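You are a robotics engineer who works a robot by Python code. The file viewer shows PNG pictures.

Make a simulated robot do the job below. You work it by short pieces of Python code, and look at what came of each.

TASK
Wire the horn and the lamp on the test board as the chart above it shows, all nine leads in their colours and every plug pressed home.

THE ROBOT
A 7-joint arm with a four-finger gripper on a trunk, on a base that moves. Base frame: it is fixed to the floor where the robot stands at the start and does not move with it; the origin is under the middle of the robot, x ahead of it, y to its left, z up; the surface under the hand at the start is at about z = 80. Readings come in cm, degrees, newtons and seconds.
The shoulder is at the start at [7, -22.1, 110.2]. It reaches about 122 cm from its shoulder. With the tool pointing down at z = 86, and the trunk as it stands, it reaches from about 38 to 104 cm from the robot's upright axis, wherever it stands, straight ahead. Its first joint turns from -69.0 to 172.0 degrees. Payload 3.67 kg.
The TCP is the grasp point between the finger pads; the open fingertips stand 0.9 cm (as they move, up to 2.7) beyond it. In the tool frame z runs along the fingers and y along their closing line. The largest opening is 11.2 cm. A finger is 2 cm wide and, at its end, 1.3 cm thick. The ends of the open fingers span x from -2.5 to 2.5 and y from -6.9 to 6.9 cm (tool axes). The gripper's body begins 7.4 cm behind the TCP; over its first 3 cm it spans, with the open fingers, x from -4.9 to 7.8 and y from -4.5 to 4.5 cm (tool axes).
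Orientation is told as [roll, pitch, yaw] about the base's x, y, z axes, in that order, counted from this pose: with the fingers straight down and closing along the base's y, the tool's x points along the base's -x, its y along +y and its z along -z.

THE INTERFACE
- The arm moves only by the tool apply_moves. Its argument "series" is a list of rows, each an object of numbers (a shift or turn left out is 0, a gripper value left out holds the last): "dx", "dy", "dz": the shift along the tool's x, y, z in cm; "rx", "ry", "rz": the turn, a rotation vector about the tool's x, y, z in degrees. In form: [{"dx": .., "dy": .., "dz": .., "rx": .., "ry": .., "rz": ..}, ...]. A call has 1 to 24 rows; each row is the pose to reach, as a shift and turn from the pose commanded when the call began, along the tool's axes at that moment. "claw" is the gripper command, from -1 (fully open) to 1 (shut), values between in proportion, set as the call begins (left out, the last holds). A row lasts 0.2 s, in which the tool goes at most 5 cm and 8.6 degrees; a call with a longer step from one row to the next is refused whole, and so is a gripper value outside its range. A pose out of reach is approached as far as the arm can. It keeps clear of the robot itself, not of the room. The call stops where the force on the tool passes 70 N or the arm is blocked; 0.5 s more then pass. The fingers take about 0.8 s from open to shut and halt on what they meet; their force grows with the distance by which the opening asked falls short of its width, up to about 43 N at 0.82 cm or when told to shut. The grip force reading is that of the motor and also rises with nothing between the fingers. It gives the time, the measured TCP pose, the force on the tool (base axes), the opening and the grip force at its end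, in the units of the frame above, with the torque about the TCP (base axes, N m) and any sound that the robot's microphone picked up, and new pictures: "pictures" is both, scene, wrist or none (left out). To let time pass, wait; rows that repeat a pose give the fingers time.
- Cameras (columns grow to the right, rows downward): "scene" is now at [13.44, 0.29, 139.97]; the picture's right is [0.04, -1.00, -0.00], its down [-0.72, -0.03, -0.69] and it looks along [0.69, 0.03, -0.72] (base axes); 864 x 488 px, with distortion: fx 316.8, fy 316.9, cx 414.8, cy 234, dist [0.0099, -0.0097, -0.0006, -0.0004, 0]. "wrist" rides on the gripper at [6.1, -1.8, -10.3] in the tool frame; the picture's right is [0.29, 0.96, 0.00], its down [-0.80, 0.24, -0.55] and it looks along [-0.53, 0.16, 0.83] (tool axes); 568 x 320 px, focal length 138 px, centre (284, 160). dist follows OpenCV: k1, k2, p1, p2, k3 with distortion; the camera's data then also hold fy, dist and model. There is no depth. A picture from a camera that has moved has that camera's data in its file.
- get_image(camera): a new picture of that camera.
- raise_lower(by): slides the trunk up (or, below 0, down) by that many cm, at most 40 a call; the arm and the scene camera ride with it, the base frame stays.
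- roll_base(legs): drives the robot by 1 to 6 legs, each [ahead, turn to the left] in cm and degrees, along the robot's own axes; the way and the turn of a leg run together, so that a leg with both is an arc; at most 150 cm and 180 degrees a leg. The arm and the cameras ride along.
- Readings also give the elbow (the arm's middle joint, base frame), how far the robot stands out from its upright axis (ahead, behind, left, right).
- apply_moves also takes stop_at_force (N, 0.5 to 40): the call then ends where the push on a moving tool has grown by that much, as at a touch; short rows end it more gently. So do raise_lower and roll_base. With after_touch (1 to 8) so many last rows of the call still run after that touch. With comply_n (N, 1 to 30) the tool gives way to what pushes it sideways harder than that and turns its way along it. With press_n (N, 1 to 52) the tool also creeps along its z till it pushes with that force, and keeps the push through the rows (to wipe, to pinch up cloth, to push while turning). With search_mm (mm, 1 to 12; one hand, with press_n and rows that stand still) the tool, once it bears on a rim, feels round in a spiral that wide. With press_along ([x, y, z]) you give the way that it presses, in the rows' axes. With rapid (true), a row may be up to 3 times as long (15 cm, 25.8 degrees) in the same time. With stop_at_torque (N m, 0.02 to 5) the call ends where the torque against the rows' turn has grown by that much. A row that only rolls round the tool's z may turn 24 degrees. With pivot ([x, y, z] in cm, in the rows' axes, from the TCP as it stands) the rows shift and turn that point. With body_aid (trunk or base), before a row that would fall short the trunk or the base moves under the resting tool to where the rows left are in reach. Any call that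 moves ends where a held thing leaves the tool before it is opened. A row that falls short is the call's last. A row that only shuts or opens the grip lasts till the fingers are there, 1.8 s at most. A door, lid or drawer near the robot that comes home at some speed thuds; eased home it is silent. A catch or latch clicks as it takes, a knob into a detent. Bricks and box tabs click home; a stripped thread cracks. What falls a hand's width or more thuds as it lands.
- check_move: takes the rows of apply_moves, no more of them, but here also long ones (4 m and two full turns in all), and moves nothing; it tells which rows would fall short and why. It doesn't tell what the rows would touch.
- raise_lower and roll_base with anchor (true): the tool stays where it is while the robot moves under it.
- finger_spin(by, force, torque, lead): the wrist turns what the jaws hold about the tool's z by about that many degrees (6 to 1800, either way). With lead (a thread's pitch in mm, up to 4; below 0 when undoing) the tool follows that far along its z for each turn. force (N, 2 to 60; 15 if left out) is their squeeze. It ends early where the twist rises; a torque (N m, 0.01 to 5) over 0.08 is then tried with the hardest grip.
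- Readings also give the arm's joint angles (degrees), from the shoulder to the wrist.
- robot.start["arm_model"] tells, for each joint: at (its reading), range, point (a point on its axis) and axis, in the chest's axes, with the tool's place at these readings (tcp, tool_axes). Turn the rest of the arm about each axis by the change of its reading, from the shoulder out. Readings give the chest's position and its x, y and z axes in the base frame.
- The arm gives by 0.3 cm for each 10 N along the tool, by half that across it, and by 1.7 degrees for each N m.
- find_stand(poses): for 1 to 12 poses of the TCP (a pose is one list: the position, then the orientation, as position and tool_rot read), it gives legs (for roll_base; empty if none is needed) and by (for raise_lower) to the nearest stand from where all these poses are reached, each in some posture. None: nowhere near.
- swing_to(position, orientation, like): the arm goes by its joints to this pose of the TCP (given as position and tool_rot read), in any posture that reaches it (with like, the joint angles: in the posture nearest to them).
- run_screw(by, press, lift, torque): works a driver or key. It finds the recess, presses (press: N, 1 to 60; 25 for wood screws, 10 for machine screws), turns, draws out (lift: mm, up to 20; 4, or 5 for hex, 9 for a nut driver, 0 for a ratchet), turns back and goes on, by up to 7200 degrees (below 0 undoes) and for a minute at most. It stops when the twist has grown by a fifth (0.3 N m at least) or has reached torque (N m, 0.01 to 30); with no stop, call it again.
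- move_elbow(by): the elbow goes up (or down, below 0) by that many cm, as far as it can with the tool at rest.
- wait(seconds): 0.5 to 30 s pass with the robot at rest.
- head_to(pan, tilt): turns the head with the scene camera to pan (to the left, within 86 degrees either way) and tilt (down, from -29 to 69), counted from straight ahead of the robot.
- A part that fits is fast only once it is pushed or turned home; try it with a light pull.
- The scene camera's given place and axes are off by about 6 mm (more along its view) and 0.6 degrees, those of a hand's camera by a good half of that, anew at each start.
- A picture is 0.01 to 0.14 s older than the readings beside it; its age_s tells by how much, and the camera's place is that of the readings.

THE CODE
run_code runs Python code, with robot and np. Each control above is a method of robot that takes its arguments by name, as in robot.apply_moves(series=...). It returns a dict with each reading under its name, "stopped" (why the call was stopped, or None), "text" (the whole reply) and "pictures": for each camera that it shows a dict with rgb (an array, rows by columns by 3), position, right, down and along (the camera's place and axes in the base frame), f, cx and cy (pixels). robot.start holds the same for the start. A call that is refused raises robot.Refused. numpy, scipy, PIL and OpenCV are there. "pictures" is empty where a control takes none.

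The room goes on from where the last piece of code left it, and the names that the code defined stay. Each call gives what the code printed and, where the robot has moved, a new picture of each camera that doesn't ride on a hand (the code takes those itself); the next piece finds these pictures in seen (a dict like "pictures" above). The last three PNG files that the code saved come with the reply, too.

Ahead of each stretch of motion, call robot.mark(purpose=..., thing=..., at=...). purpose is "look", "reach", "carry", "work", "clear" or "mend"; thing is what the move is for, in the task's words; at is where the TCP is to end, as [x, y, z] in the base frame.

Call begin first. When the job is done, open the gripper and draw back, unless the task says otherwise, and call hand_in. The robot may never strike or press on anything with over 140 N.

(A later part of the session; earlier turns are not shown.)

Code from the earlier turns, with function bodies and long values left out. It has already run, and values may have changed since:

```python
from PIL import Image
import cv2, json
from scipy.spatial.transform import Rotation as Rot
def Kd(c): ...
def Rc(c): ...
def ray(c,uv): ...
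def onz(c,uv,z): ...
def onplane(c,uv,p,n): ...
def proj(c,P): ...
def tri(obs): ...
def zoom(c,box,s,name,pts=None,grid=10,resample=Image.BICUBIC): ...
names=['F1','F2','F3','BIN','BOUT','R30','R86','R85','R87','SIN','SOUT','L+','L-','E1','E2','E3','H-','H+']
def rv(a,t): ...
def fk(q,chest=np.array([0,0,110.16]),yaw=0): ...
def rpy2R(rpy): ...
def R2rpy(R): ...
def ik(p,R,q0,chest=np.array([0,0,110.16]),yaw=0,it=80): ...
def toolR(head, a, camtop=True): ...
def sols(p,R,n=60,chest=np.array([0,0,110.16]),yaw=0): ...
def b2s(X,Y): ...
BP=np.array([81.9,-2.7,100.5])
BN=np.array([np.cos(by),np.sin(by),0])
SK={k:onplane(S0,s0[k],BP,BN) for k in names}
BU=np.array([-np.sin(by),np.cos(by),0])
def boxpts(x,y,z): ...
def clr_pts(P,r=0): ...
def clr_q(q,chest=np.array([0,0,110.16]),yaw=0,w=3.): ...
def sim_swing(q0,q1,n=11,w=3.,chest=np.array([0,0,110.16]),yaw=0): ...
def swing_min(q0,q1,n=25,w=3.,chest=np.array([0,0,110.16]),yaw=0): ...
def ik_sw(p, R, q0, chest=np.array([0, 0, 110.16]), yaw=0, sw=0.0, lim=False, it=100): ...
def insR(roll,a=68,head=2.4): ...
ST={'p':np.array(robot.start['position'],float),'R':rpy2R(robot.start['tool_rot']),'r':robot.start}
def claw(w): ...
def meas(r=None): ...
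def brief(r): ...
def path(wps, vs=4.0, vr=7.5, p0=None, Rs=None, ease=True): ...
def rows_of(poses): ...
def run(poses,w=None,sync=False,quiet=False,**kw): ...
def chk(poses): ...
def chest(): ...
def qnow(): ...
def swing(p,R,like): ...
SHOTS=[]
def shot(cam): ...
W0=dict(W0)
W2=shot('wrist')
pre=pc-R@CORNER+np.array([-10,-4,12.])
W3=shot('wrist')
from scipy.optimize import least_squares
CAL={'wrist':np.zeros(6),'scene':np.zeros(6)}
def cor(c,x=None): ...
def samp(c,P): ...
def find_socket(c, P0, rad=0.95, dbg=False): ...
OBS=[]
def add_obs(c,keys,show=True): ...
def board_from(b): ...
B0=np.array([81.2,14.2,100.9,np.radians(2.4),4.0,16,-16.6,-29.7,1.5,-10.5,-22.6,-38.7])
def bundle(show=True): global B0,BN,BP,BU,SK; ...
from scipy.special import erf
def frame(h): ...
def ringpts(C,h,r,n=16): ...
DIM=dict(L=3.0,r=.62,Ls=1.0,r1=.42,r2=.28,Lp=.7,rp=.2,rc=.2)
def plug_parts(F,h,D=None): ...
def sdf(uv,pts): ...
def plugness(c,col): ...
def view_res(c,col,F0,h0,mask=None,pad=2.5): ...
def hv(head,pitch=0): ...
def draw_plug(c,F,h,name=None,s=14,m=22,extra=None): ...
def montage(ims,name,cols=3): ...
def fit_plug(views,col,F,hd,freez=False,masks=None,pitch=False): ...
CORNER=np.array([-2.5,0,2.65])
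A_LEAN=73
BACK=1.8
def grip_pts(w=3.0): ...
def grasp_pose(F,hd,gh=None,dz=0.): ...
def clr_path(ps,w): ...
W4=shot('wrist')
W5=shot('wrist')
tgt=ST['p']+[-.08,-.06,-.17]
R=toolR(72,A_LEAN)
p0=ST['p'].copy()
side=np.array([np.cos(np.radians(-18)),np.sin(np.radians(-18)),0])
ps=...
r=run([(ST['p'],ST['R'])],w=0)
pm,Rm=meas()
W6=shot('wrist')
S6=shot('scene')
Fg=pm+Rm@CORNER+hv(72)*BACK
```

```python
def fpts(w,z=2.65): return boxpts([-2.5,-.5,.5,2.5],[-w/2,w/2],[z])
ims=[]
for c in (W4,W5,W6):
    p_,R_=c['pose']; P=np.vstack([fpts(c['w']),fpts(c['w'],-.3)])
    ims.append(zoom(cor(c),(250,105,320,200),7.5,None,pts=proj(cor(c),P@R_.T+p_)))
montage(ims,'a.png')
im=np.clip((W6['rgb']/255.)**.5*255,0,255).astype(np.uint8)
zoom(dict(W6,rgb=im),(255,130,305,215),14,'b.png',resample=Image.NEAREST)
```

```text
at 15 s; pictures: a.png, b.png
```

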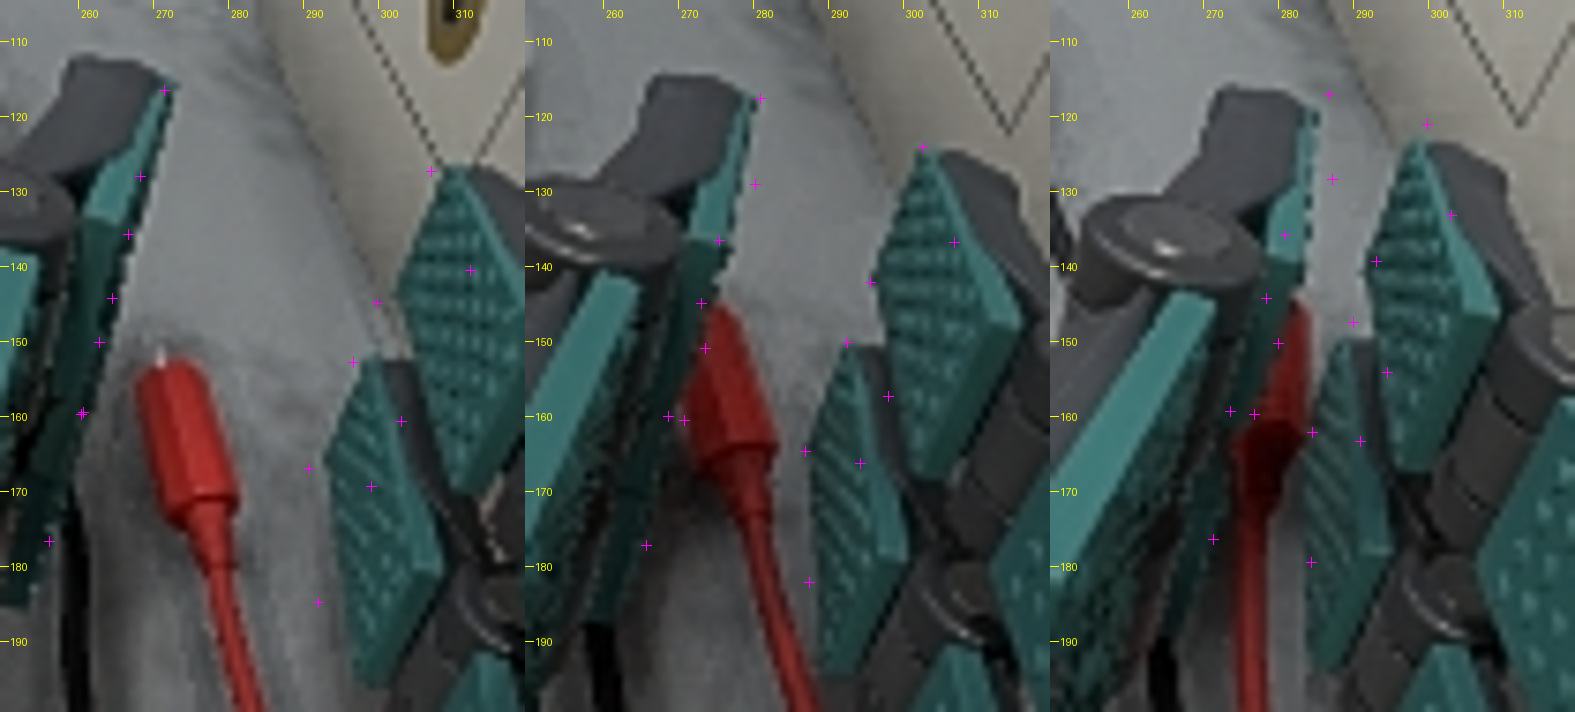

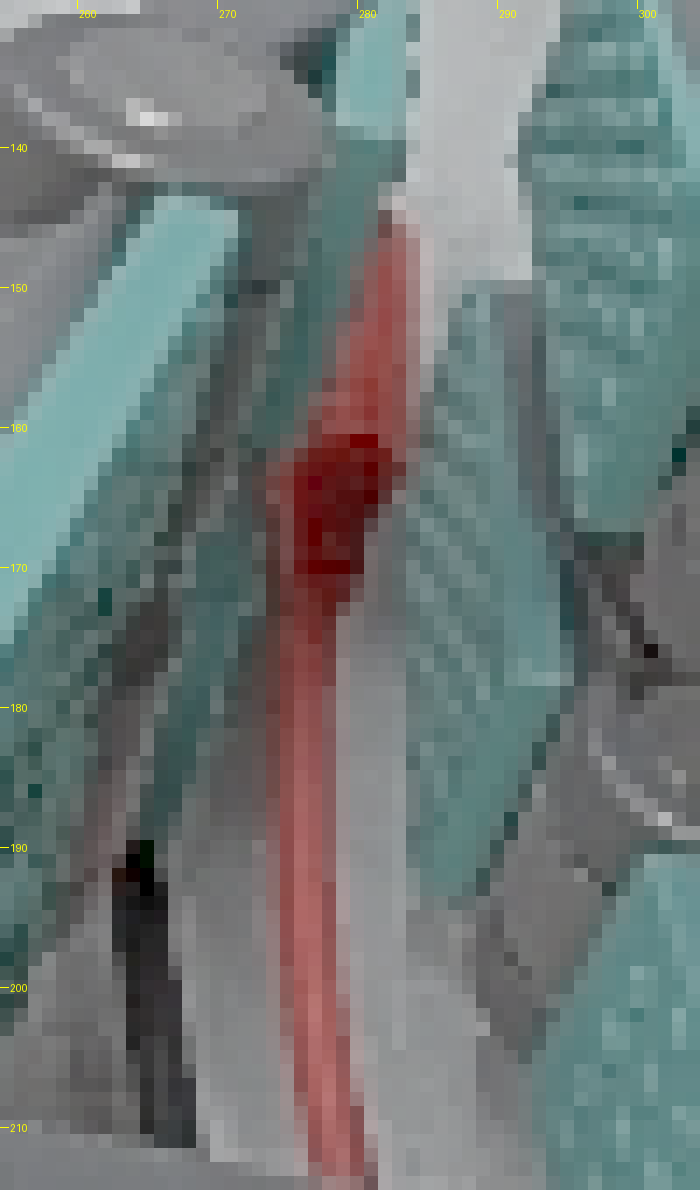

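```python
ws=[W0]+[c for c in SHOTS if c['cam']=='wrist']
for c in ws:
    p_,R_=c['pose']; print((R_.T@(np.array(c['position'])-p_)).round(3),Rot.from_matrix(R_.T@Rc(c)).as_rotvec(degrees=True).round(2))
Wt=robot.get_image(camera='wrist'); print(Wt['taken'],Wt['pictures']['wrist']['position'],W6['position'],Wt['pictures']['wrist']['along'],W6['along'])
print(np.array(fk(qnow(),chest())[0]),ST['r']['position'],ST['p'])
```

```text
[  6.17  -1.7  -10.37] [-28.9  -21.42  71.04]
[  6.24  -1.98 -10.26] [-29.02 -21.25  70.92]
[  6.16  -1.88 -10.23] [-28.85 -21.7   71.04]
[  6.33  -1.73 -10.17] [-28.91 -21.36  70.99]
[  6.17  -1.94 -10.23] [-28.97 -21.24  71.03]
[  6.04  -1.91 -10.29] [-28.74 -21.8   70.9 ]
 [71.89 -3.91 92.16] [71.89 -3.91 92.16] [ 0.35  0.56 -0.75] [ 0.35  0.56 -0.75]
[76.05  3.27 83.35] [76.26, 3.22, 83.43] [76.26  3.26 83.28]
at 15 s; pictures: none, as the robot has not moved
```

```python
g4=np.array([75.56,3.16,84.8])-np.array([-0.11,-0.11,-0.1]); g5=np.array([75.95,3.38,83.47])-np.array([.05,.01,.09])
cm=[(W2,np.array([52,-9,102.]),rpy2R([0,0,70])),(W3,pre,toolR(72,71)),(W4,g4,toolR(72,73)),(W5,g5,toolR(72,73)),(W6,ST['p'],ST['R'])]
for c,p_,R_ in cm:
    print((R_.T@(np.array(c['position'])-p_)).round(3),Rot.from_matrix(R_.T@Rc(c)).as_rotvec(degrees=True).round(2))
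```

```text
[  6.14  -1.85 -10.31] [-29.11 -21.28  70.7 ]
[  6.05  -1.84 -10.24] [-28.84 -21.49  71.31]
[  6.18  -1.77 -10.29] [-28.74 -21.37  71.06]
[  6.25  -1.84 -10.25] [-28.71 -21.32  71.11]
[  6.1   -1.94 -10.41] [-28.67 -21.33  71.01]
at 15 s; pictures: none, as the robot has not moved
```

```python
MP=np.array([6.16,-1.84,-10.27]); MR=Rot.from_rotvec([-28.87,-21.41,71.0],degrees=True).as_matrix()
def tool_of(c):
    R_=Rc(c)@MR.T; return np.array(c['position'])-R_@MP,R_
def in_tool(c):
    # the wrist picture with the (corrected) camera placed in the tool frame
    return dict(c,position=MP.copy(),right=MR[:,0],down=MR[:,1],along=MR[:,2])
ct=cor(in_tool(W4))
for l,r_ in [((272.3,115.5),(309.7,126.8)),((279.3,118),(302.8,124.7)),((284,119),(298.2,123))]:
    a=onplane(ct,l,np.array([2.5,0,0]),np.array([1.,0,0]));b=onplane(ct,r_,np.array([2.5,0,0]),np.array([1.,0,0])); print(a,b,(a+b)/2)
for uv in [(292.7,166),(286.8,164),(283,163)]: print('lower corner',onplane(ct,uv,np.array([-2.5,0,0]),np.array([1.,0,0])))
# mask of the picture not hidden by the left finger
def seen_mask(c):
    im=c['rgb'].astype(float); teal=(im[...,1]+im[...,2])/2-im[...,0]>8
    return ~cv2.dilate(teal.astype(np.uint8),np.ones((3,3))).astype(bool)
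p_,R_=tool_of(W6); print('tool',p_,R2rpy(R_),'corner',p_+R_@CORNER)
Fg=p_+R_@CORNER+hv(72)*BACK; Fg[2]=80.62
ims=[]
for dy,dh,dx in [(0,0,0),(.12,3,.1),(.15,0,.1)]:
    f=Fg+dy*hv(162)+dx*hv(72); ims.append(draw_plug(dict(W6,rgb=im),f,hv(72+dh),s=12,m=22))
for dy,dh,dx in [(0,0,0),(.12,3,.1),(.15,0,.1)]:
    f=Fg+dy*hv(162)+dx*hv(72); ims.append(draw_plug(S6,f,hv(72+dh),s=22,m=12))
montage(ims,'a.png')
```

```text
[ 2.5  -1.85  2.38] [2.5  1.84 2.39] [ 2.5  -0.01  2.38]
[ 2.5  -1.18  2.26] [2.5  1.13 2.39] [ 2.5  -0.02  2.33]
[ 2.5  -0.73  2.39] [2.5  0.68 2.49] [ 2.5  -0.03  2.44]
lower corner [-2.5   1.84  2.59]
lower corner [-2.5   1.12  2.7 ]
lower corner [-2.5   0.66  2.71]
tool [76.11  3.18 83.29] [  -0.1    73.17 -107.99] corner [76.67  4.91 80.13]
at 15 s; pictures: a.png
```

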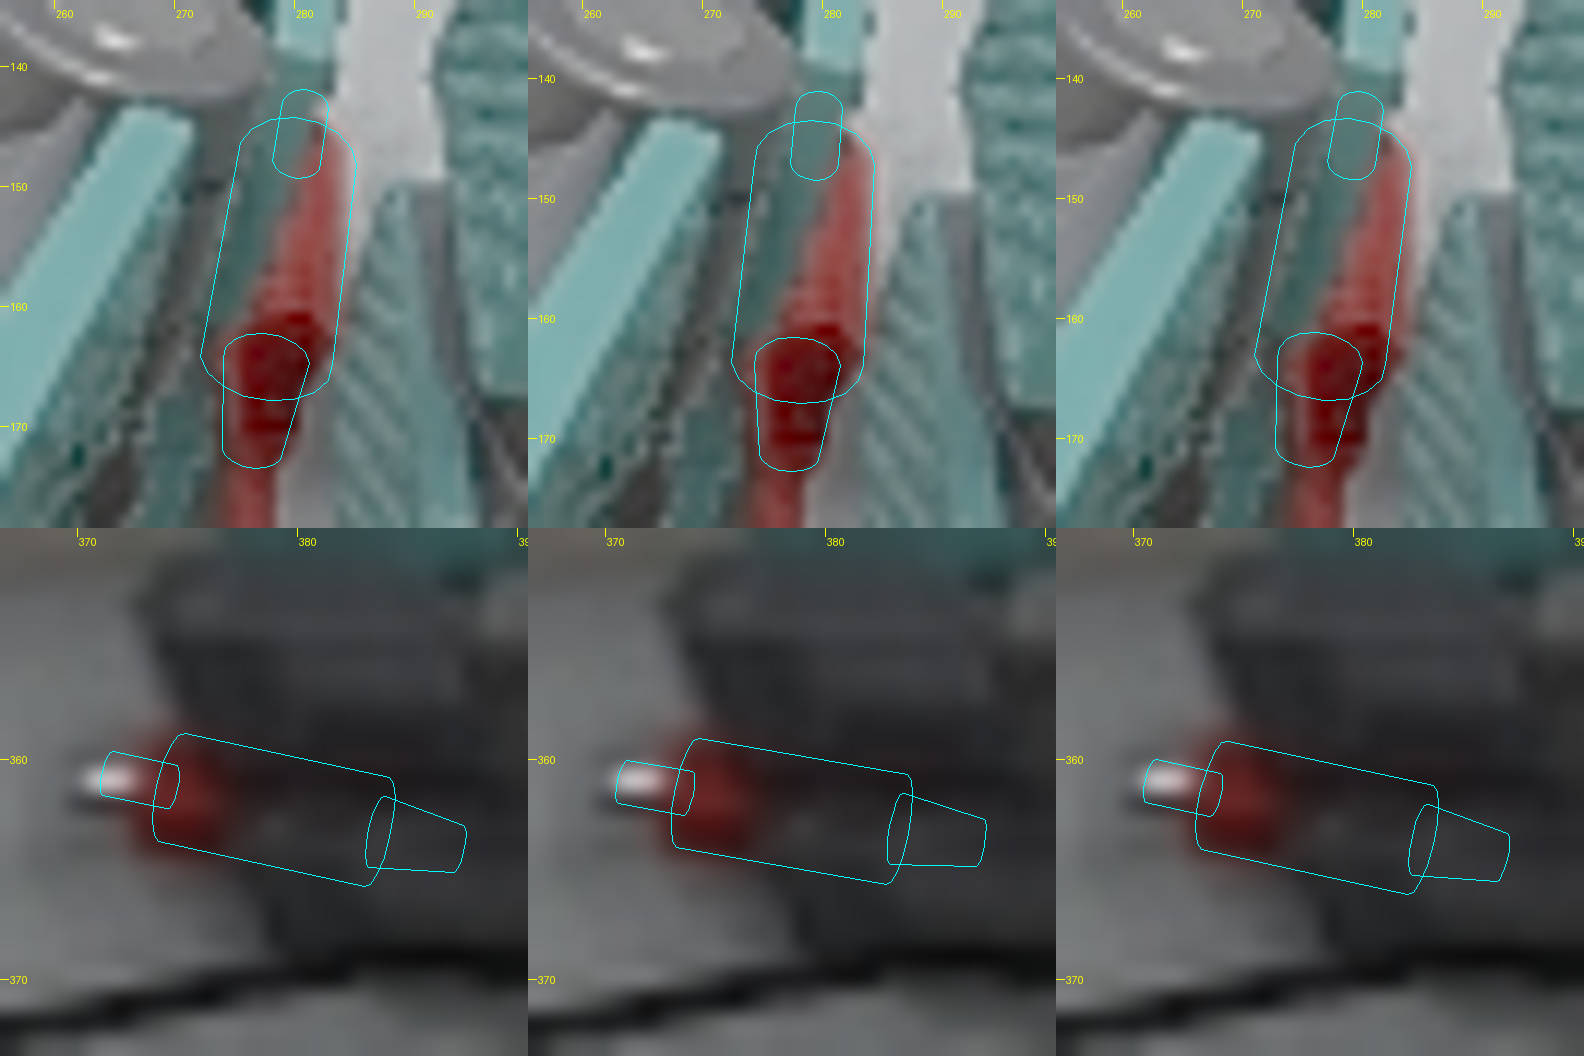

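```python
CORNER=np.array([-2.5,0,2.68])
HELD={}
def set_held(c,F,h):
    p_,R_=tool_of(c); HELD['F']=R_.T@(F-p_); HELD['h']=R_.T@h; print('held',HELD)
set_held(W6,Fg+.12*hv(162)+.1*hv(72),hv(74))
def ins_pose(k,roll,gap,skk=None):
    # tool pose with the held plug on the socket's axis, its front face 'gap' from the board
    R=insR(roll,A_LEAN,np.degrees(B0[3])); h=R@HELD['h']; ax=np.cross(h,BN); 
    R=Rot.from_rotvec(ax).as_matrix()@R
    return (SK[k] if skk is None else skk)-BN*gap-R@HELD['F'],R
def rollR(head,roll): return insR(roll,A_LEAN,head)
def at_plug(Fw,head,roll,pitch=0):
    R=insR(roll,A_LEAN-pitch,head); return np.array(Fw,float)-R@HELD['F'],R
def sim_path(ps,w,q=None,every=2):
    q=qnow() if q is None else q
    for i,(p_,R_) in enumerate(ps):
        q,ok=ik(p_,R_,q,chest()); g,a=clr_q(q,chest(),0,w)
        if i%every==0 or i==len(ps)-1 or not ok: print(i,p_.round(1),q.round(0),ok,'grip',g.round(1),'arm',a.round(1),'elb',fk(q,chest())[2][3].round(0))
    return q
pin_,Rin=ins_pose('SIN',22,4.5)
Fnow=ST['p']+ST['R']@HELD['F']
ps=path([(ST['p']+[-.4,0,2.2],ST['R']),at_plug(Fnow+[-1.5,2.5,5],50,14),(pin_,Rin)],vs=3,vr=7)
sim_path(ps,1.3); chk(ps)
```

```text
held {'F': array([-1.48, -0.12,  4.33]), 'h': array([ 0.29, -0.03,  0.96])}
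0 [76.   3.3 84.9] [ 124.   -3.    3.  107.  -74.   66. -163.] True grip [ 1.7  2.3 41.8] arm [ 5.3  6.3 23.4] elb [ 52. -19. 136.]
2 [74.9  4.2 87.4] [ 128.   -2.    7.  113.  -62.   63. -162.] True grip [ 4.   1.7 42.9] arm [ 7.5 10.7 23.4] elb [ 50. -20. 139.]
4 [74.   6.  88.2] [ 129.   -3.   11.  118.  -47.   61. -161.] True grip [ 4.6  2.7 45.6] arm [ 8.4 14.1 23.4] elb [ 49. -19. 140.]
6 [73.4  7.9 88.2] [ 130.   -7.   16.  122.  -25.   63. -167.] True grip [ 4.6  3.7 48.8] arm [ 8.1 15.7 23.4] elb [ 49. -15. 141.]
8 [73.  10.1 88.1] [ 131.  -12.   21.  123.   -3.   66. -170.] True grip [ 4.5  4.2 52.6] arm [ 8.  17.8 23.4] elb [ 48. -10. 141.]
10 [72.7 12.5 88.1] [ 131.  -16.   27.  120.   19.   68. -172.] True grip [ 4.4  3.9 57.2] arm [ 8.1 20.3 23.4] elb [ 46.  -6. 140.]
12 [72.6 14.  88. ] [ 132.  -20.   30.  118.   31.   68. -172.] True grip [ 4.3  4.1 60.2] arm [ 8.2 21.4 23.4] elb [ 45.  -3. 140.]
13 rows: would fall short: row 13 (row 13: the arm would meet the robot's body; short by 0.5 cm and 3.0 degrees; another posture of the arm reaches the last pose; with body_aid the robot looks for a place from which the rows are in reach)
at 15 s; pictures: scene
```

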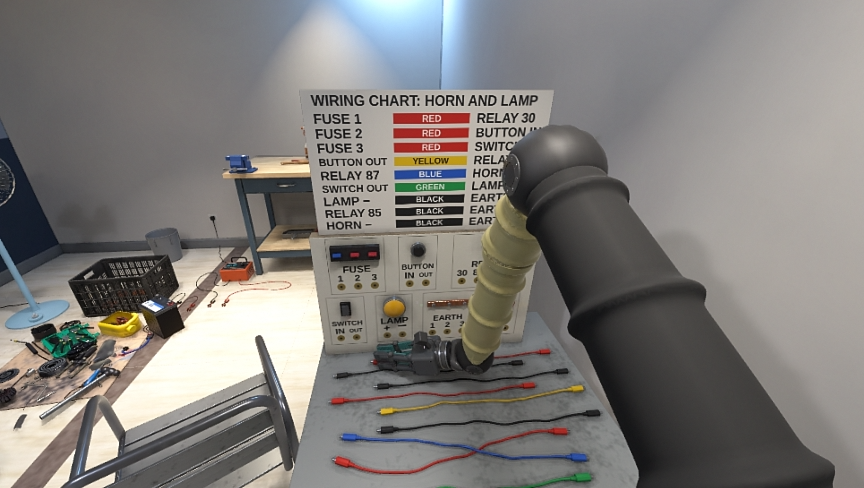

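```python
for roll in (30,38,45):
    pin_,Rin=ins_pose('SIN',roll,4.5); pe,_=ins_pose('SIN',roll,-.5)
    ps=path([(ST['p']+[-.4,0,2.2],ST['R']),at_plug(Fnow+[-1.5,2.5,5],50,roll*.55),(pin_,Rin)],vs=3,vr=7)
    print(roll); sim_path(ps+[(pe,Rin)],1.3,every=6); chk(ps+[(pe,Rin)])
```

```text
30
0 [76.   3.3 84.8] [ 124.   -3.    3.  107.  -74.   66. -163.] True grip [ 1.6  2.3 41.8] arm [ 5.2  6.3 23.4] elb [ 52. -19. 136.]
6 [73.7  7.2 88.1] [ 129.   -4.   15.  121.  -33.   62. -163.] True grip [ 4.5  3.4 47.5] arm [ 7.9 15.1 23.4] elb [ 49. -17. 140.]
12 [72.7 13.2 87.9] [ 129.  -14.   30.  119.   23.   71. -168.] True grip [ 4.1  3.9 58.5] arm [ 7.7 21.1 23.4] elb [ 48.  -7. 139.]
14 [77.6 13.9 87.8] [ 127.  -14.   29.  113.   24.   67. -169.] True grip [ 4.  -0.1 59.5] arm [ 7.7 16.4 23.4] elb [ 49.  -8. 138.]
15 rows: every row is in reach
38
0 [76.   3.3 84.9] [ 124.   -3.    3.  107.  -74.   66. -163.] True grip [ 1.7  2.3 41.8] arm [ 5.3  6.3 23.4] elb [ 52. -19. 136.]
6 [73.9  6.9 88.1] [ 128.   -2.   15.  120.  -37.   62. -158.] True grip [ 4.4  3.2 46.8] arm [ 7.6 14.7 23.4] elb [ 50. -19. 140.]
12 [72.7 12.9 87.7] [ 126.  -11.   31.  120.   18.   73. -162.] True grip [ 3.9  3.8 57.5] arm [ 7.  20.7 23.4] elb [ 50. -10. 138.]
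14 [77.7 13.6 87.6] [ 125.  -11.   31.  113.   20.   69. -164.] True grip [ 3.9 -0.1 58.4] arm [ 7.1 16.4 23.4] elb [ 50. -11. 137.]
15 rows: every row is in reach
45
0 [76.   3.3 84.8] [ 124.   -3.    3.  107.  -74.   66. -163.] True grip [ 1.6  2.3 41.8] arm [ 5.3  6.3 23.4] elb [ 52. -19. 136.]
6 [74.2  6.2 88. ] [ 128.   -0.   13.  118.  -45.   61. -152.] True grip [ 4.3  3.  45.7] arm [ 7.5 14.1 23.4] elb [ 50. -21. 139.]
12 [72.9 11.8 87.6] [ 125.   -7.   29.  121.    8.   74. -158.] True grip [ 3.9  3.8 54.7] arm [ 6.4 19.5 23.4] elb [ 51. -14. 137.]
15 [77.7 13.3 87.4] [ 123.   -8.   32.  114.   16.   71. -159.] True grip [ 3.7 -0.1 57.1] arm [ 6.4 16.2 23.4] elb [ 52. -13. 135.]
16 rows: every row is in reach
at 15 s; pictures: scene
```

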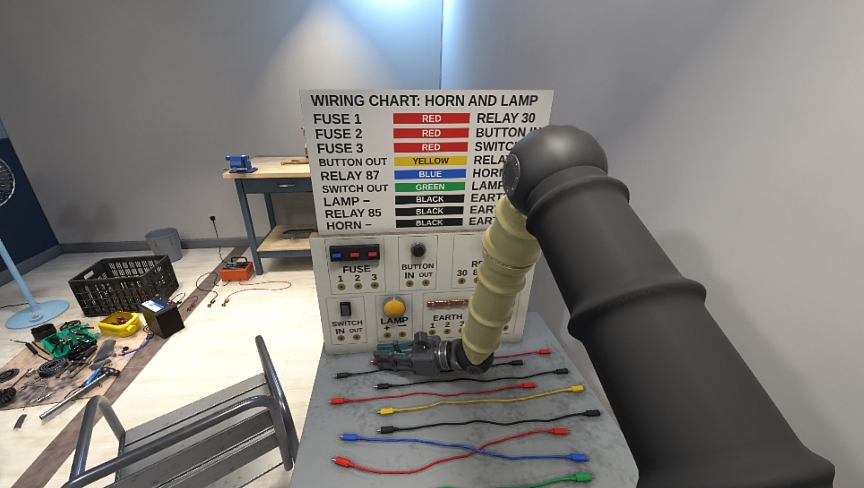

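```python
def shot(cam):
    c=robot.get_image(camera=cam)['pictures'][cam]; c=dict(c); c['cam']=cam; c['pose']=meas(); c['cmd']=(ST['p'].copy(),ST['R'].copy()); c['w']=ST['r']['gripper_width']; SHOTS.append(c); return c
ROLL=36
pin_,Rin=ins_pose('SIN',ROLL,3.0)
ps=path([(ST['p']+[-.4,0,2.2],ST['R']),at_plug(Fnow+[-1.5,2.5,5],50,ROLL*.55),(pin_,Rin)],vs=3,vr=7)
robot.mark(purpose='carry',thing='red lead, plug for SWITCH IN',at=pin_.tolist())
r=run(ps)
W7=shot('wrist'); S7=shot('scene')
def bright(c,g=.55): return dict(c,rgb=np.clip((c['rgb']/255.)**g*255,0,255).astype(np.uint8))
def held_world(c):
    p_,R_=tool_of(c); return p_+R_@HELD['F'],R_@HELD['h']
zoom(W7,(0,0,568,320),2.5,'b.png',grid=50,pts=proj(cor(W7),list(SK.values())))
draw_plug(bright(W7),*held_world(W7),'a.png',s=14,m=40,extra=proj(cor(W7),[SK['SIN']]))
zoom(S7,(300,280,600,450),5,'c.png')
```

```text
t 18.2 pos [74.0, 13.55, 87.54] rot [-67.2, 50.1, 118.9] F [0.1, -0.6, -1.2] T [-0.02, -0.04, 0.0] w 1.3 gf 43.2 
  q [127.1, -13.9, 30.4, 117.4, 22.3, 71.6, -161.7] elbow [48.95, -7.79, 137.78] chest [-0.02, 0.08, 110.13] stopped: None
  > joints allow a turn about the tool's z of: [360.0, -10.0]
  err [-0.16  0.06 -0.15] [ 0.27 -0.2  -0.01]
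at 19 s; pictures: scene, b.png, a.png, c.png
```

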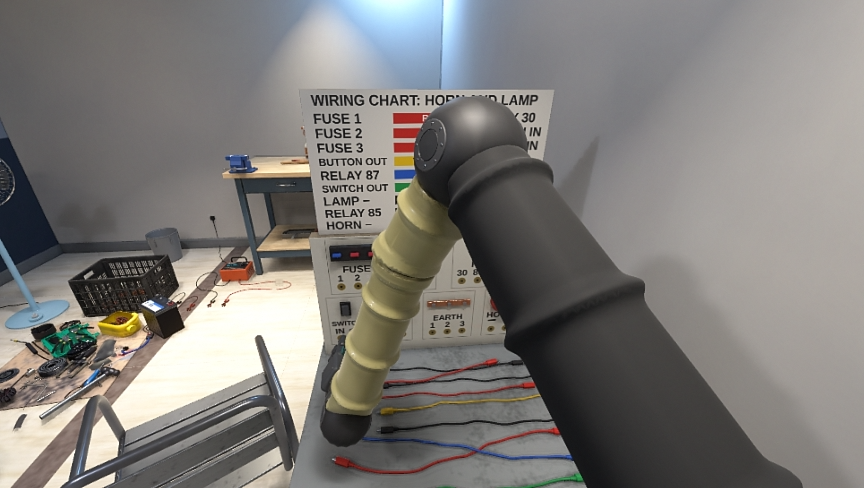

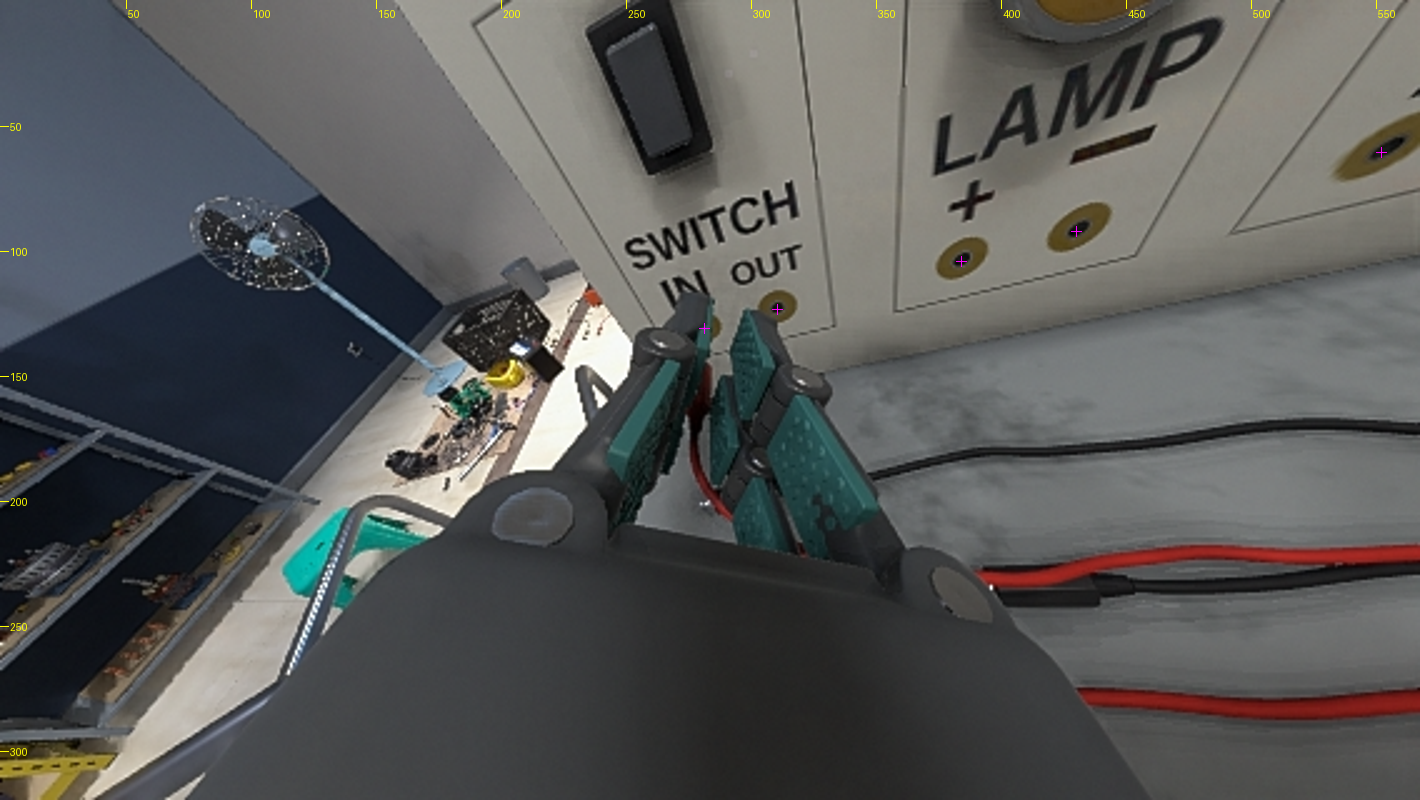

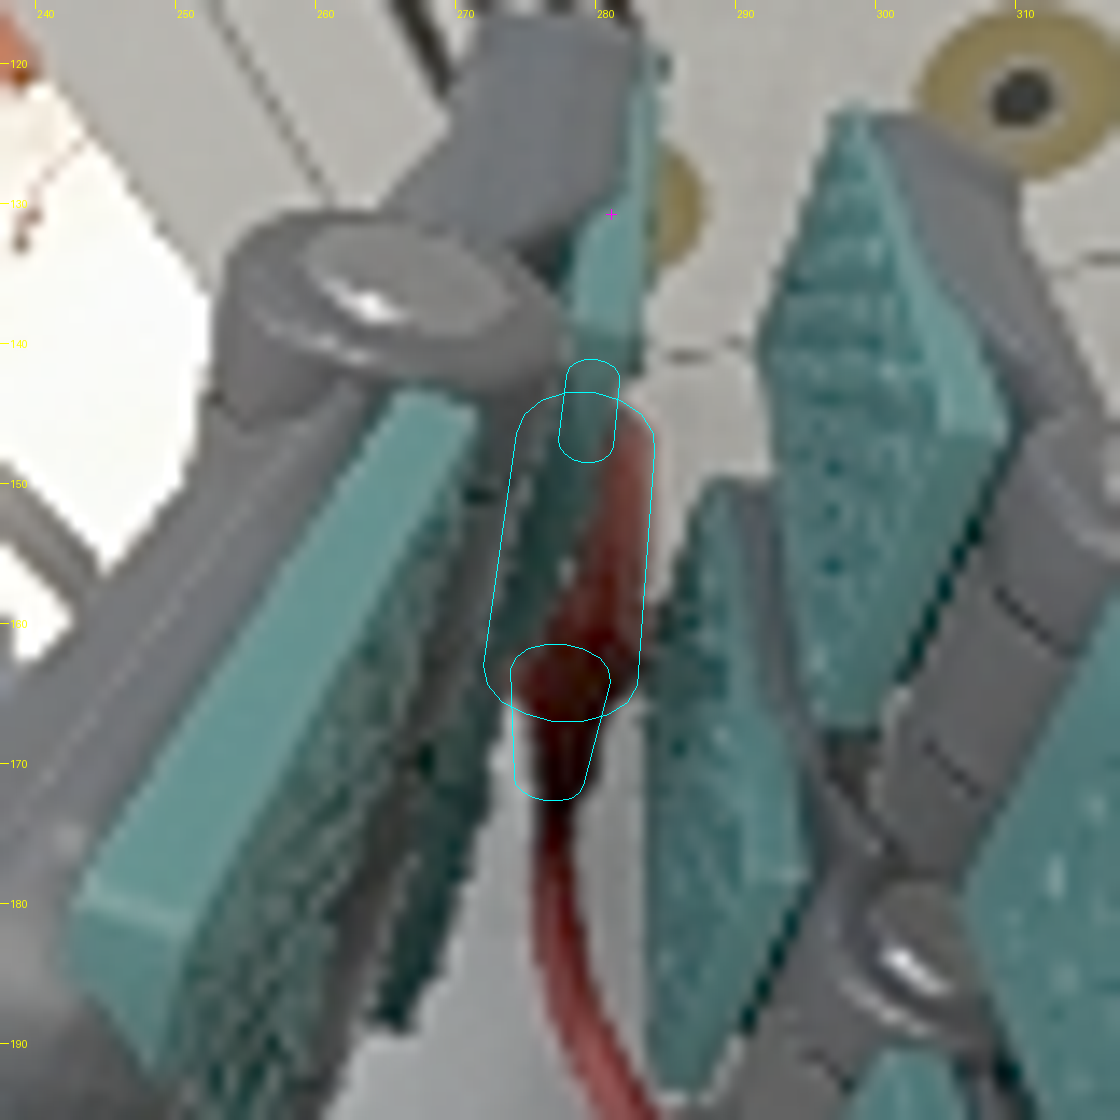

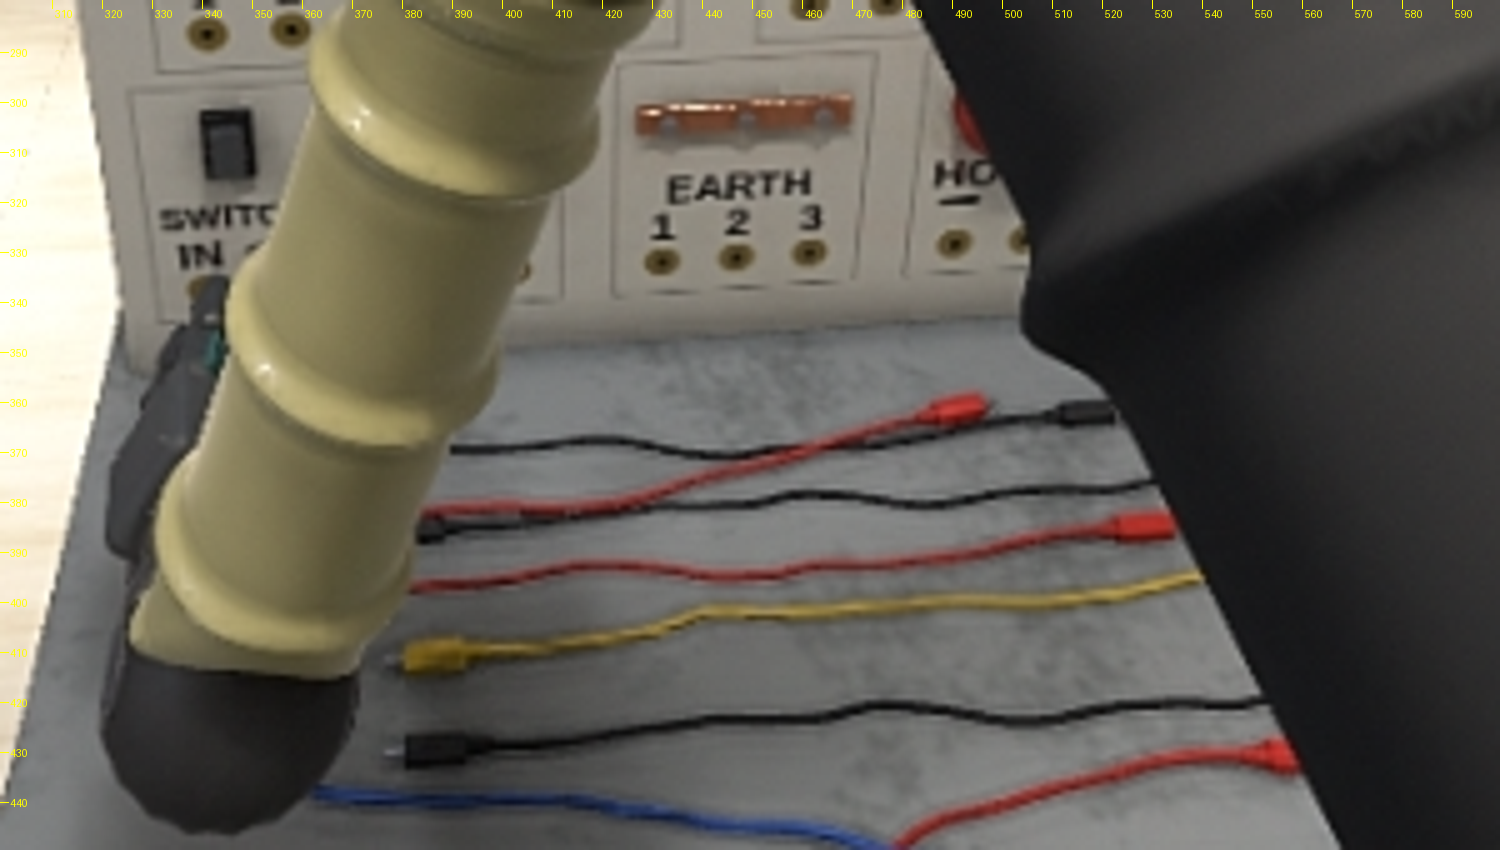

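```python
import inspect
PSIG=[.07,np.radians(.15)]
def bundle(show=True):
    global B0,SK,BN,BU,BP
    pics=[]
    for c,_,_ in OBS:
        if not any(c is d for d in pics): pics.append(c)
    idx=[[i for i,(c,_,_) in enumerate(OBS) if c is d] for d in pics]
    def res(x,det=False):
        cal={'wrist':x[:6],'scene':x[6:12]}; sk=board_from(x[12:24]); out=[]; dd=[]
        for j,c in enumerate(pics):
            e=x[24+6*j:30+6*j]; cc=cor(c,cal[c['cam']]+e)
            d=proj(cc,[sk[OBS[i][1]] for i in idx[j]])-np.array([OBS[i][2] for i in idx[j]])
            out.append(d.ravel()/.12); dd.append(d)
            out.append(e[:3]/PSIG[0]); out.append(e[3:]/PSIG[1])
        out+= [x[:3]/.3,x[3:6]/np.radians(.35),x[6:9]/.6,x[9:12]/np.radians(.6),[(x[16]-4)/.003]]
        return dd if det else np.concatenate(out)
    x0=np.r_[CAL['wrist'],CAL['scene'],B0,np.zeros(6*len(pics))]
    f=least_squares(res,x0,loss='soft_l1',f_scale=2,x_scale='jac'); x=f.x
    sd=np.sqrt(np.diag(np.linalg.inv(f.jac.T@f.jac)))
    CAL['wrist'],CAL['scene']=x[:6].copy(),x[6:12].copy(); B0=x[12:24].copy(); SK=board_from(B0)
    BN=np.array([np.cos(B0[3]),np.sin(B0[3]),0]);BU=np.array([-BN[1],BN[0],0]);BP=SK['BIN'].copy()
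    for j,c in enumerate(pics): c['e']=x[24+6*j:30+6*j].copy()
    if show:
        print('wrist',x[:3],np.degrees(x[3:6]),'sd',sd[:3],np.degrees(sd[3:6])); print('scene',x[6:9],np.degrees(x[9:12]),'sd',sd[6:9])
        print('board',B0[:3],np.degrees(B0[3]).round(2),B0[4:],'sd',sd[12:15],np.degrees(sd[15]).round(2),sd[16:18])
        for j,d in enumerate(res(x,True)): print(pics[j]['cam'],len(d),np.sqrt((d**2).mean()).round(2),x[24+6*j:27+6*j],np.degrees(x[27+6*j:30+6*j]))
def cor(c,x=None):
    x=CAL[c['cam']]+c.get('e',0) if x is None else x
    M=Rc(c); M2=M@Rot.from_rotvec(x[3:]).as_matrix()
    return dict(c,position=np.array(c['position'])+M@x[:3],right=M2[:,0],down=M2[:,1],along=M2[:,2])
def tool_of(c):
    d=cor(c,c.get('e',np.zeros(6))); R_=Rc(d)@MR.T; return np.array(d['position'])-R_@MP,R_
def in_tool(c):
    d=dict(c,position=MP.copy(),right=MR[:,0],down=MR[:,1],along=MR[:,2]); d.pop('e',None); return d
add_obs(W7,['SOUT','L+','L-']); bundle()
def offset(c,k):
    Fw,hw=held_world(c); T=Fw+hw*DIM['Lp']-SK[k]
    print(k,'tip: gap %.2f  left %.2f  up %.2f'%(-T@BN,T@BU,T[2]),' axis: left %.1f up %.1f deg'%(np.degrees(hw@BU),np.degrees(hw[2]))); return T
offset(W7,'SIN'); print(tool_of(W7)[0]-ST['p'])
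draw_plug(bright(W7),*held_world(W7),'a.png',s=14,m=40,extra=proj(cor(W7),[SK['SIN']]))
```

```text
SOUT [309.1 123.8] [ 0.2  -0.02  1.14] 23.8 | L+ [384.1 103.2] [0.01 0.11 0.95] 8.0 | L- [430.7  91. ] [0.   0.12 0.95] 7.3 | 
wrist [ 0.08 -0.05  0.02] [ 0.02 -0.17 -0.12] sd [0.05 0.05 0.15] [0.09 0.1  0.16]
scene [ 0.   -0.42  0.5 ] [ 0.1  -0.16 -0.18] sd [0.19 0.16 0.15]
board [ 80.92  13.96 101.1 ] 2.44 [  4.    15.69 -16.5  -29.53   1.53 -10.52 -22.5  -38.51] sd [0.09 0.08 0.13] 0.17 [0.   0.03]
scene 18 0.04 [-0.01  0.01  0.01] [ 0.    0.01 -0.01]
scene 18 0.04 [ 0.01 -0.01 -0.01] [ 0.   -0.02 -0.  ]
wrist 11 0.07 [ 0.03 -0.   -0.06] [-0.06  0.03 -0.09]
wrist 10 0.05 [-0.01  0.02 -0.08] [ 0.01 -0.04 -0.17]
wrist 6 0.06 [ 0.01 -0.02 -0.03] [ 0.05  0.07 -0.  ]
wrist 2 0.05 [-0.09  0.02  0.03] [-0.05 -0.11 -0.01]
wrist 3 0.22 [ 0.06 -0.02  0.23] [0.04 0.   0.34]
SIN tip: gap 2.17  left -0.16  up -0.06  axis: left -0.1 up 0.1 deg
[ 0.08 -0.03 -0.2 ]
at 19 s; pictures: a.png
```

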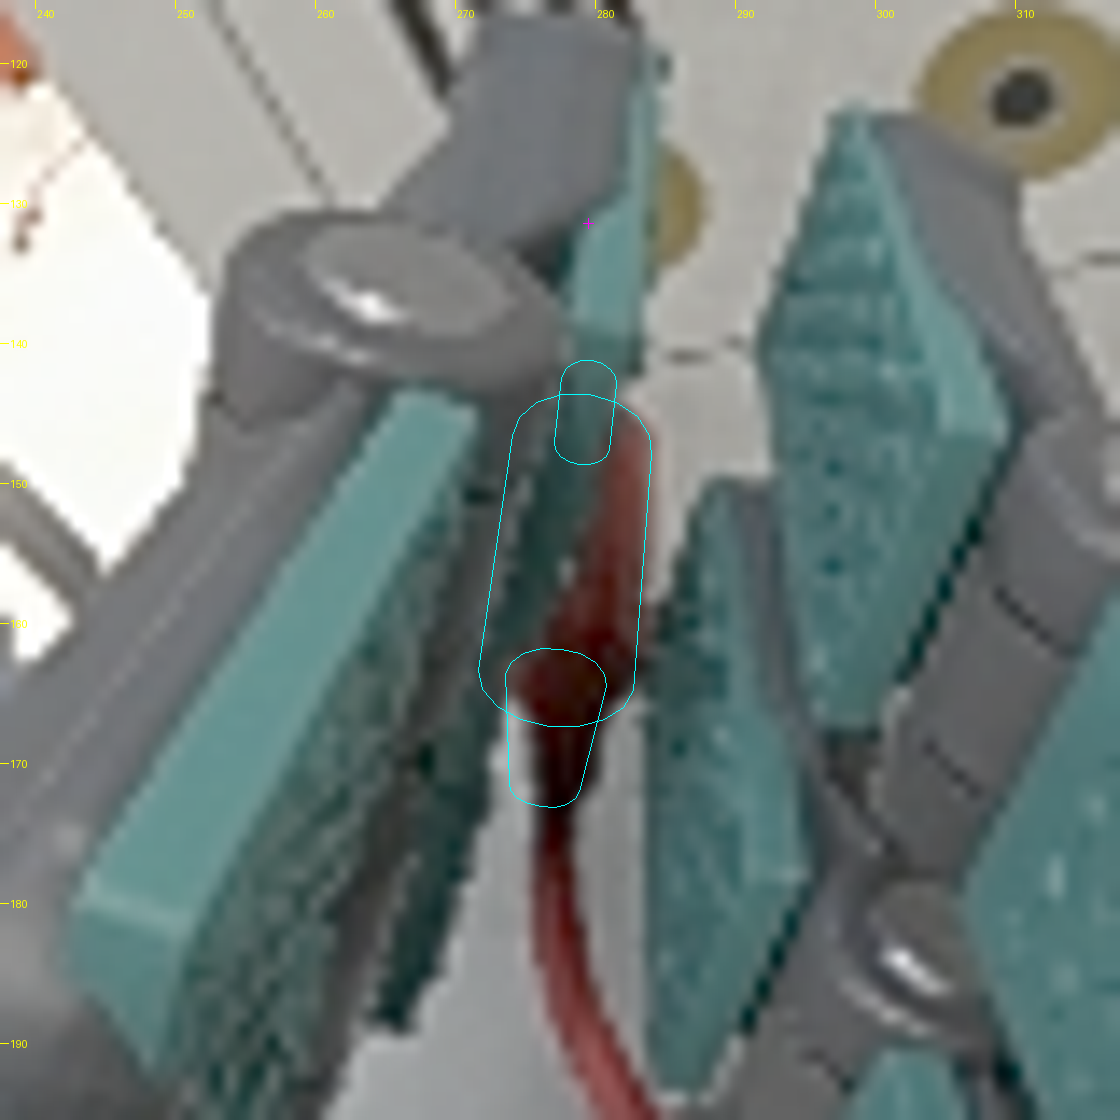

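```python
GM=np.zeros((320,568),np.uint8)
polyL=np.array([(271,115),(279,115),(285.5,117),(284.5,143),(285,148),(287,149),(292,149),(290.5,139),(296,122),(303,123),(311,128),(312,144),(326,147),(334,157),(332,166),(352,196),(364,217),(385,220),(404,247),(425,268),(465,320),(70,320),(148,230),(175,212),(195,190),(221,186),(252,149),(252,133),(264,129),(270,124)])
cv2.fillPoly(GM,[polyL.round().astype(np.int32)],1); GM=cv2.dilate(GM,np.ones((3,3),np.uint8)).astype(bool)
def find_socket(c,P0,mask=None,rng_=.6):
    Z=np.array([0,0,1.]); C=P0.copy(); rad=.965
    uvb=proj(c,[C,C+BU,C+Z]); J=np.array([uvb[1]-uvb[0],uvb[2]-uvb[0]]).T; Ji=np.linalg.inv(J)
    u0=uvb[0]; ext=np.abs(J).sum(1)*1.9+2
    xs=np.arange(int(u0[0]-ext[0]),int(u0[0]+ext[0])+1); ys=np.arange(int(u0[1]-ext[1]),int(u0[1]+ext[1])+1)
    H,Wd=c['rgb'].shape[:2]; xs=xs[(xs>=0)&(xs<Wd)]; ys=ys[(ys>=0)&(ys<H)]
    X,Y=np.meshgrid(xs,ys); X=X.ravel();Y=Y.ravel(); K,d=Kd(c)
    if mask is not None: k_=~mask[Y,X]; X=X[k_];Y=Y[k_]
    if len(X)<20: return None
    n=cv2.undistortPoints(np.c_[X,Y].astype(float).reshape(-1,1,2),K,d).reshape(-1,2)
    V=np.c_[n,np.ones(len(n))]@Rc(c).T; o=np.array(c['position']); Q=o+V*(((C-o)@BN)/(V@BN))[:,None]
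    ab=np.c_[(Q-C)@BU,Q[:,2]-C[2]]; col=c['rgb'][Y,X].astype(float)
    frac=(np.linalg.norm(ab,axis=1)<1.2).sum()/(np.pi*1.44*abs(np.linalg.det(J)))
    if frac<.5: return None
    br=(col[:,0]+col[:,1])/2-col[:,2]; lum=col.mean(1); best=None
    for da in np.arange(-rng_,rng_+.01,.1):
        for db in np.arange(-rng_,rng_+.01,.1):
            r_=np.hypot(ab[:,0]-da,ab[:,1]-db); i=(r_>.45)&(r_<rad); o_=(r_>rad+.1)&(r_<rad+.4)
            if i.sum()<2 or o_.sum()<2: continue
            s=br[i].mean()-br[o_].mean()+.3*(lum[o_].mean()-lum[i].mean())
            if best is None or s>best[0]: best=(s,da,db)
    if best is None: return None
    x=np.array(best[1:]); 
    for it in range(2):
        m=np.hypot(ab[:,0]-x[0],ab[:,1]-x[1])<1.22
        def res(x,full=False):
            e=ab[m]-x[:2]; r_=np.linalg.norm(e,axis=1)+1e-6; s=np.linalg.norm((e/r_[:,None])@Ji,axis=1)*.6+1e-3
            M=np.c_[np.ones(m.sum()),np.array([.5*(1-erf((r_-a)/s/1.414)) for a in (rad,.45,.29)]).T]; k=np.linalg.lstsq(M,col[m],rcond=None)[0]
            return k if full else (M@k-col[m]).ravel()
        f=least_squares(res,x,loss='soft_l1',f_scale=6); x=f.x
    k=res(x,True); brass=k[0]+k[1]
    ok=(brass[0]+brass[1])/2-brass[2]>20 and k[1].mean()<-15
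    return (proj(c,C+BU*x[0]+Z*x[1])[0],x,np.sqrt(np.mean(f.fun**2)),frac) if ok else None
USED=set()
def auto_obs(c,maxe=11,skip=(),mask=None):
    cc=cor(c); out=[]
    if mask is None and c['cam']=='wrist': mask=GM
    for k in names:
        if k in USED or k in skip: continue
        if (SK[k]-cc['position'])@cc['along']<3: continue
        uv=proj(cc,SK[k])[0]; H,Wd=c['rgb'].shape[:2]
        if not(3<uv[0]<Wd-3 and 3<uv[1]<H-3): continue
        f=find_socket(cc,SK[k],mask)
        if f is None: continue
        good=f[2]<maxe; print(k,f[1].round(2),round(f[2],1),round(f[3],1),'' if good else 'REJ',end=' | ')
        if good: out.append((c,k,f[0]))
    print(); return out
OBS=[o for o in OBS if o[0] is not W7]; W7.pop('e')
OBS+=auto_obs(W7,maxe=13); bundle()
set_held(W6,Fg+.12*hv(162)+.1*hv(72),hv(74))
offset(W7,'SIN'); print(tool_of(W7)[0]-ST['p'])
draw_plug(bright(W7),*held_world(W7),'a.png',s=14,m=40,extra=proj(cor(W7),[SK['SIN']]))
```

```text
SOUT [-0.13  0.16] 7.6 0.6  | L+ [-0.05  0.15] 7.6 1.0  | L- [-0.05  0.15] 7.5 1.0  | E1 [-0.07  0.15] 6.4 0.8  | 
wrist [ 0.09 -0.02 -0.07] [-0.02 -0.22 -0.09] sd [0.05 0.05 0.15] [0.09 0.1  0.15]
scene [-0.11 -0.49  0.5 ] [ 0.1  -0.02 -0.1 ] sd [0.18 0.16 0.15]
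board [ 80.96  13.87 101.16] 2.3 [  4.    15.69 -16.5  -29.52   1.5  -10.51 -22.5  -38.51] sd [0.09 0.08 0.13] 0.16 [0.   0.03]
scene 18 0.03 [-0.01  0.    0.01] [ 0.   -0.    0.02]
scene 18 0.03 [ 0.01 -0.01 -0.  ] [ 0.    0.   -0.03]
wrist 11 0.06 [ 0.   -0.01 -0.03] [-0.03 -0.02 -0.01]
wrist 10 0.05 [-0.    0.01 -0.05] [ 0.05 -0.05 -0.09]
wrist 6 0.07 [ 0.02 -0.03 -0.  ] [0.08 0.19 0.04]
wrist 2 0.05 [-0.04  0.02  0.03] [-0.05 -0.04  0.02]
wrist 4 0.02 [0.02 0.01 0.06] [-0.05 -0.09  0.02]
held {'F': array([-1.48, -0.12,  4.33]), 'h': array([ 0.29, -0.03,  0.96])}
SIN tip: gap 2.37  left -0.01  up -0.02  axis: left 0.4 up 0.2 deg
[-0.07 -0.02 -0.09]
at 19 s; pictures: a.png
```

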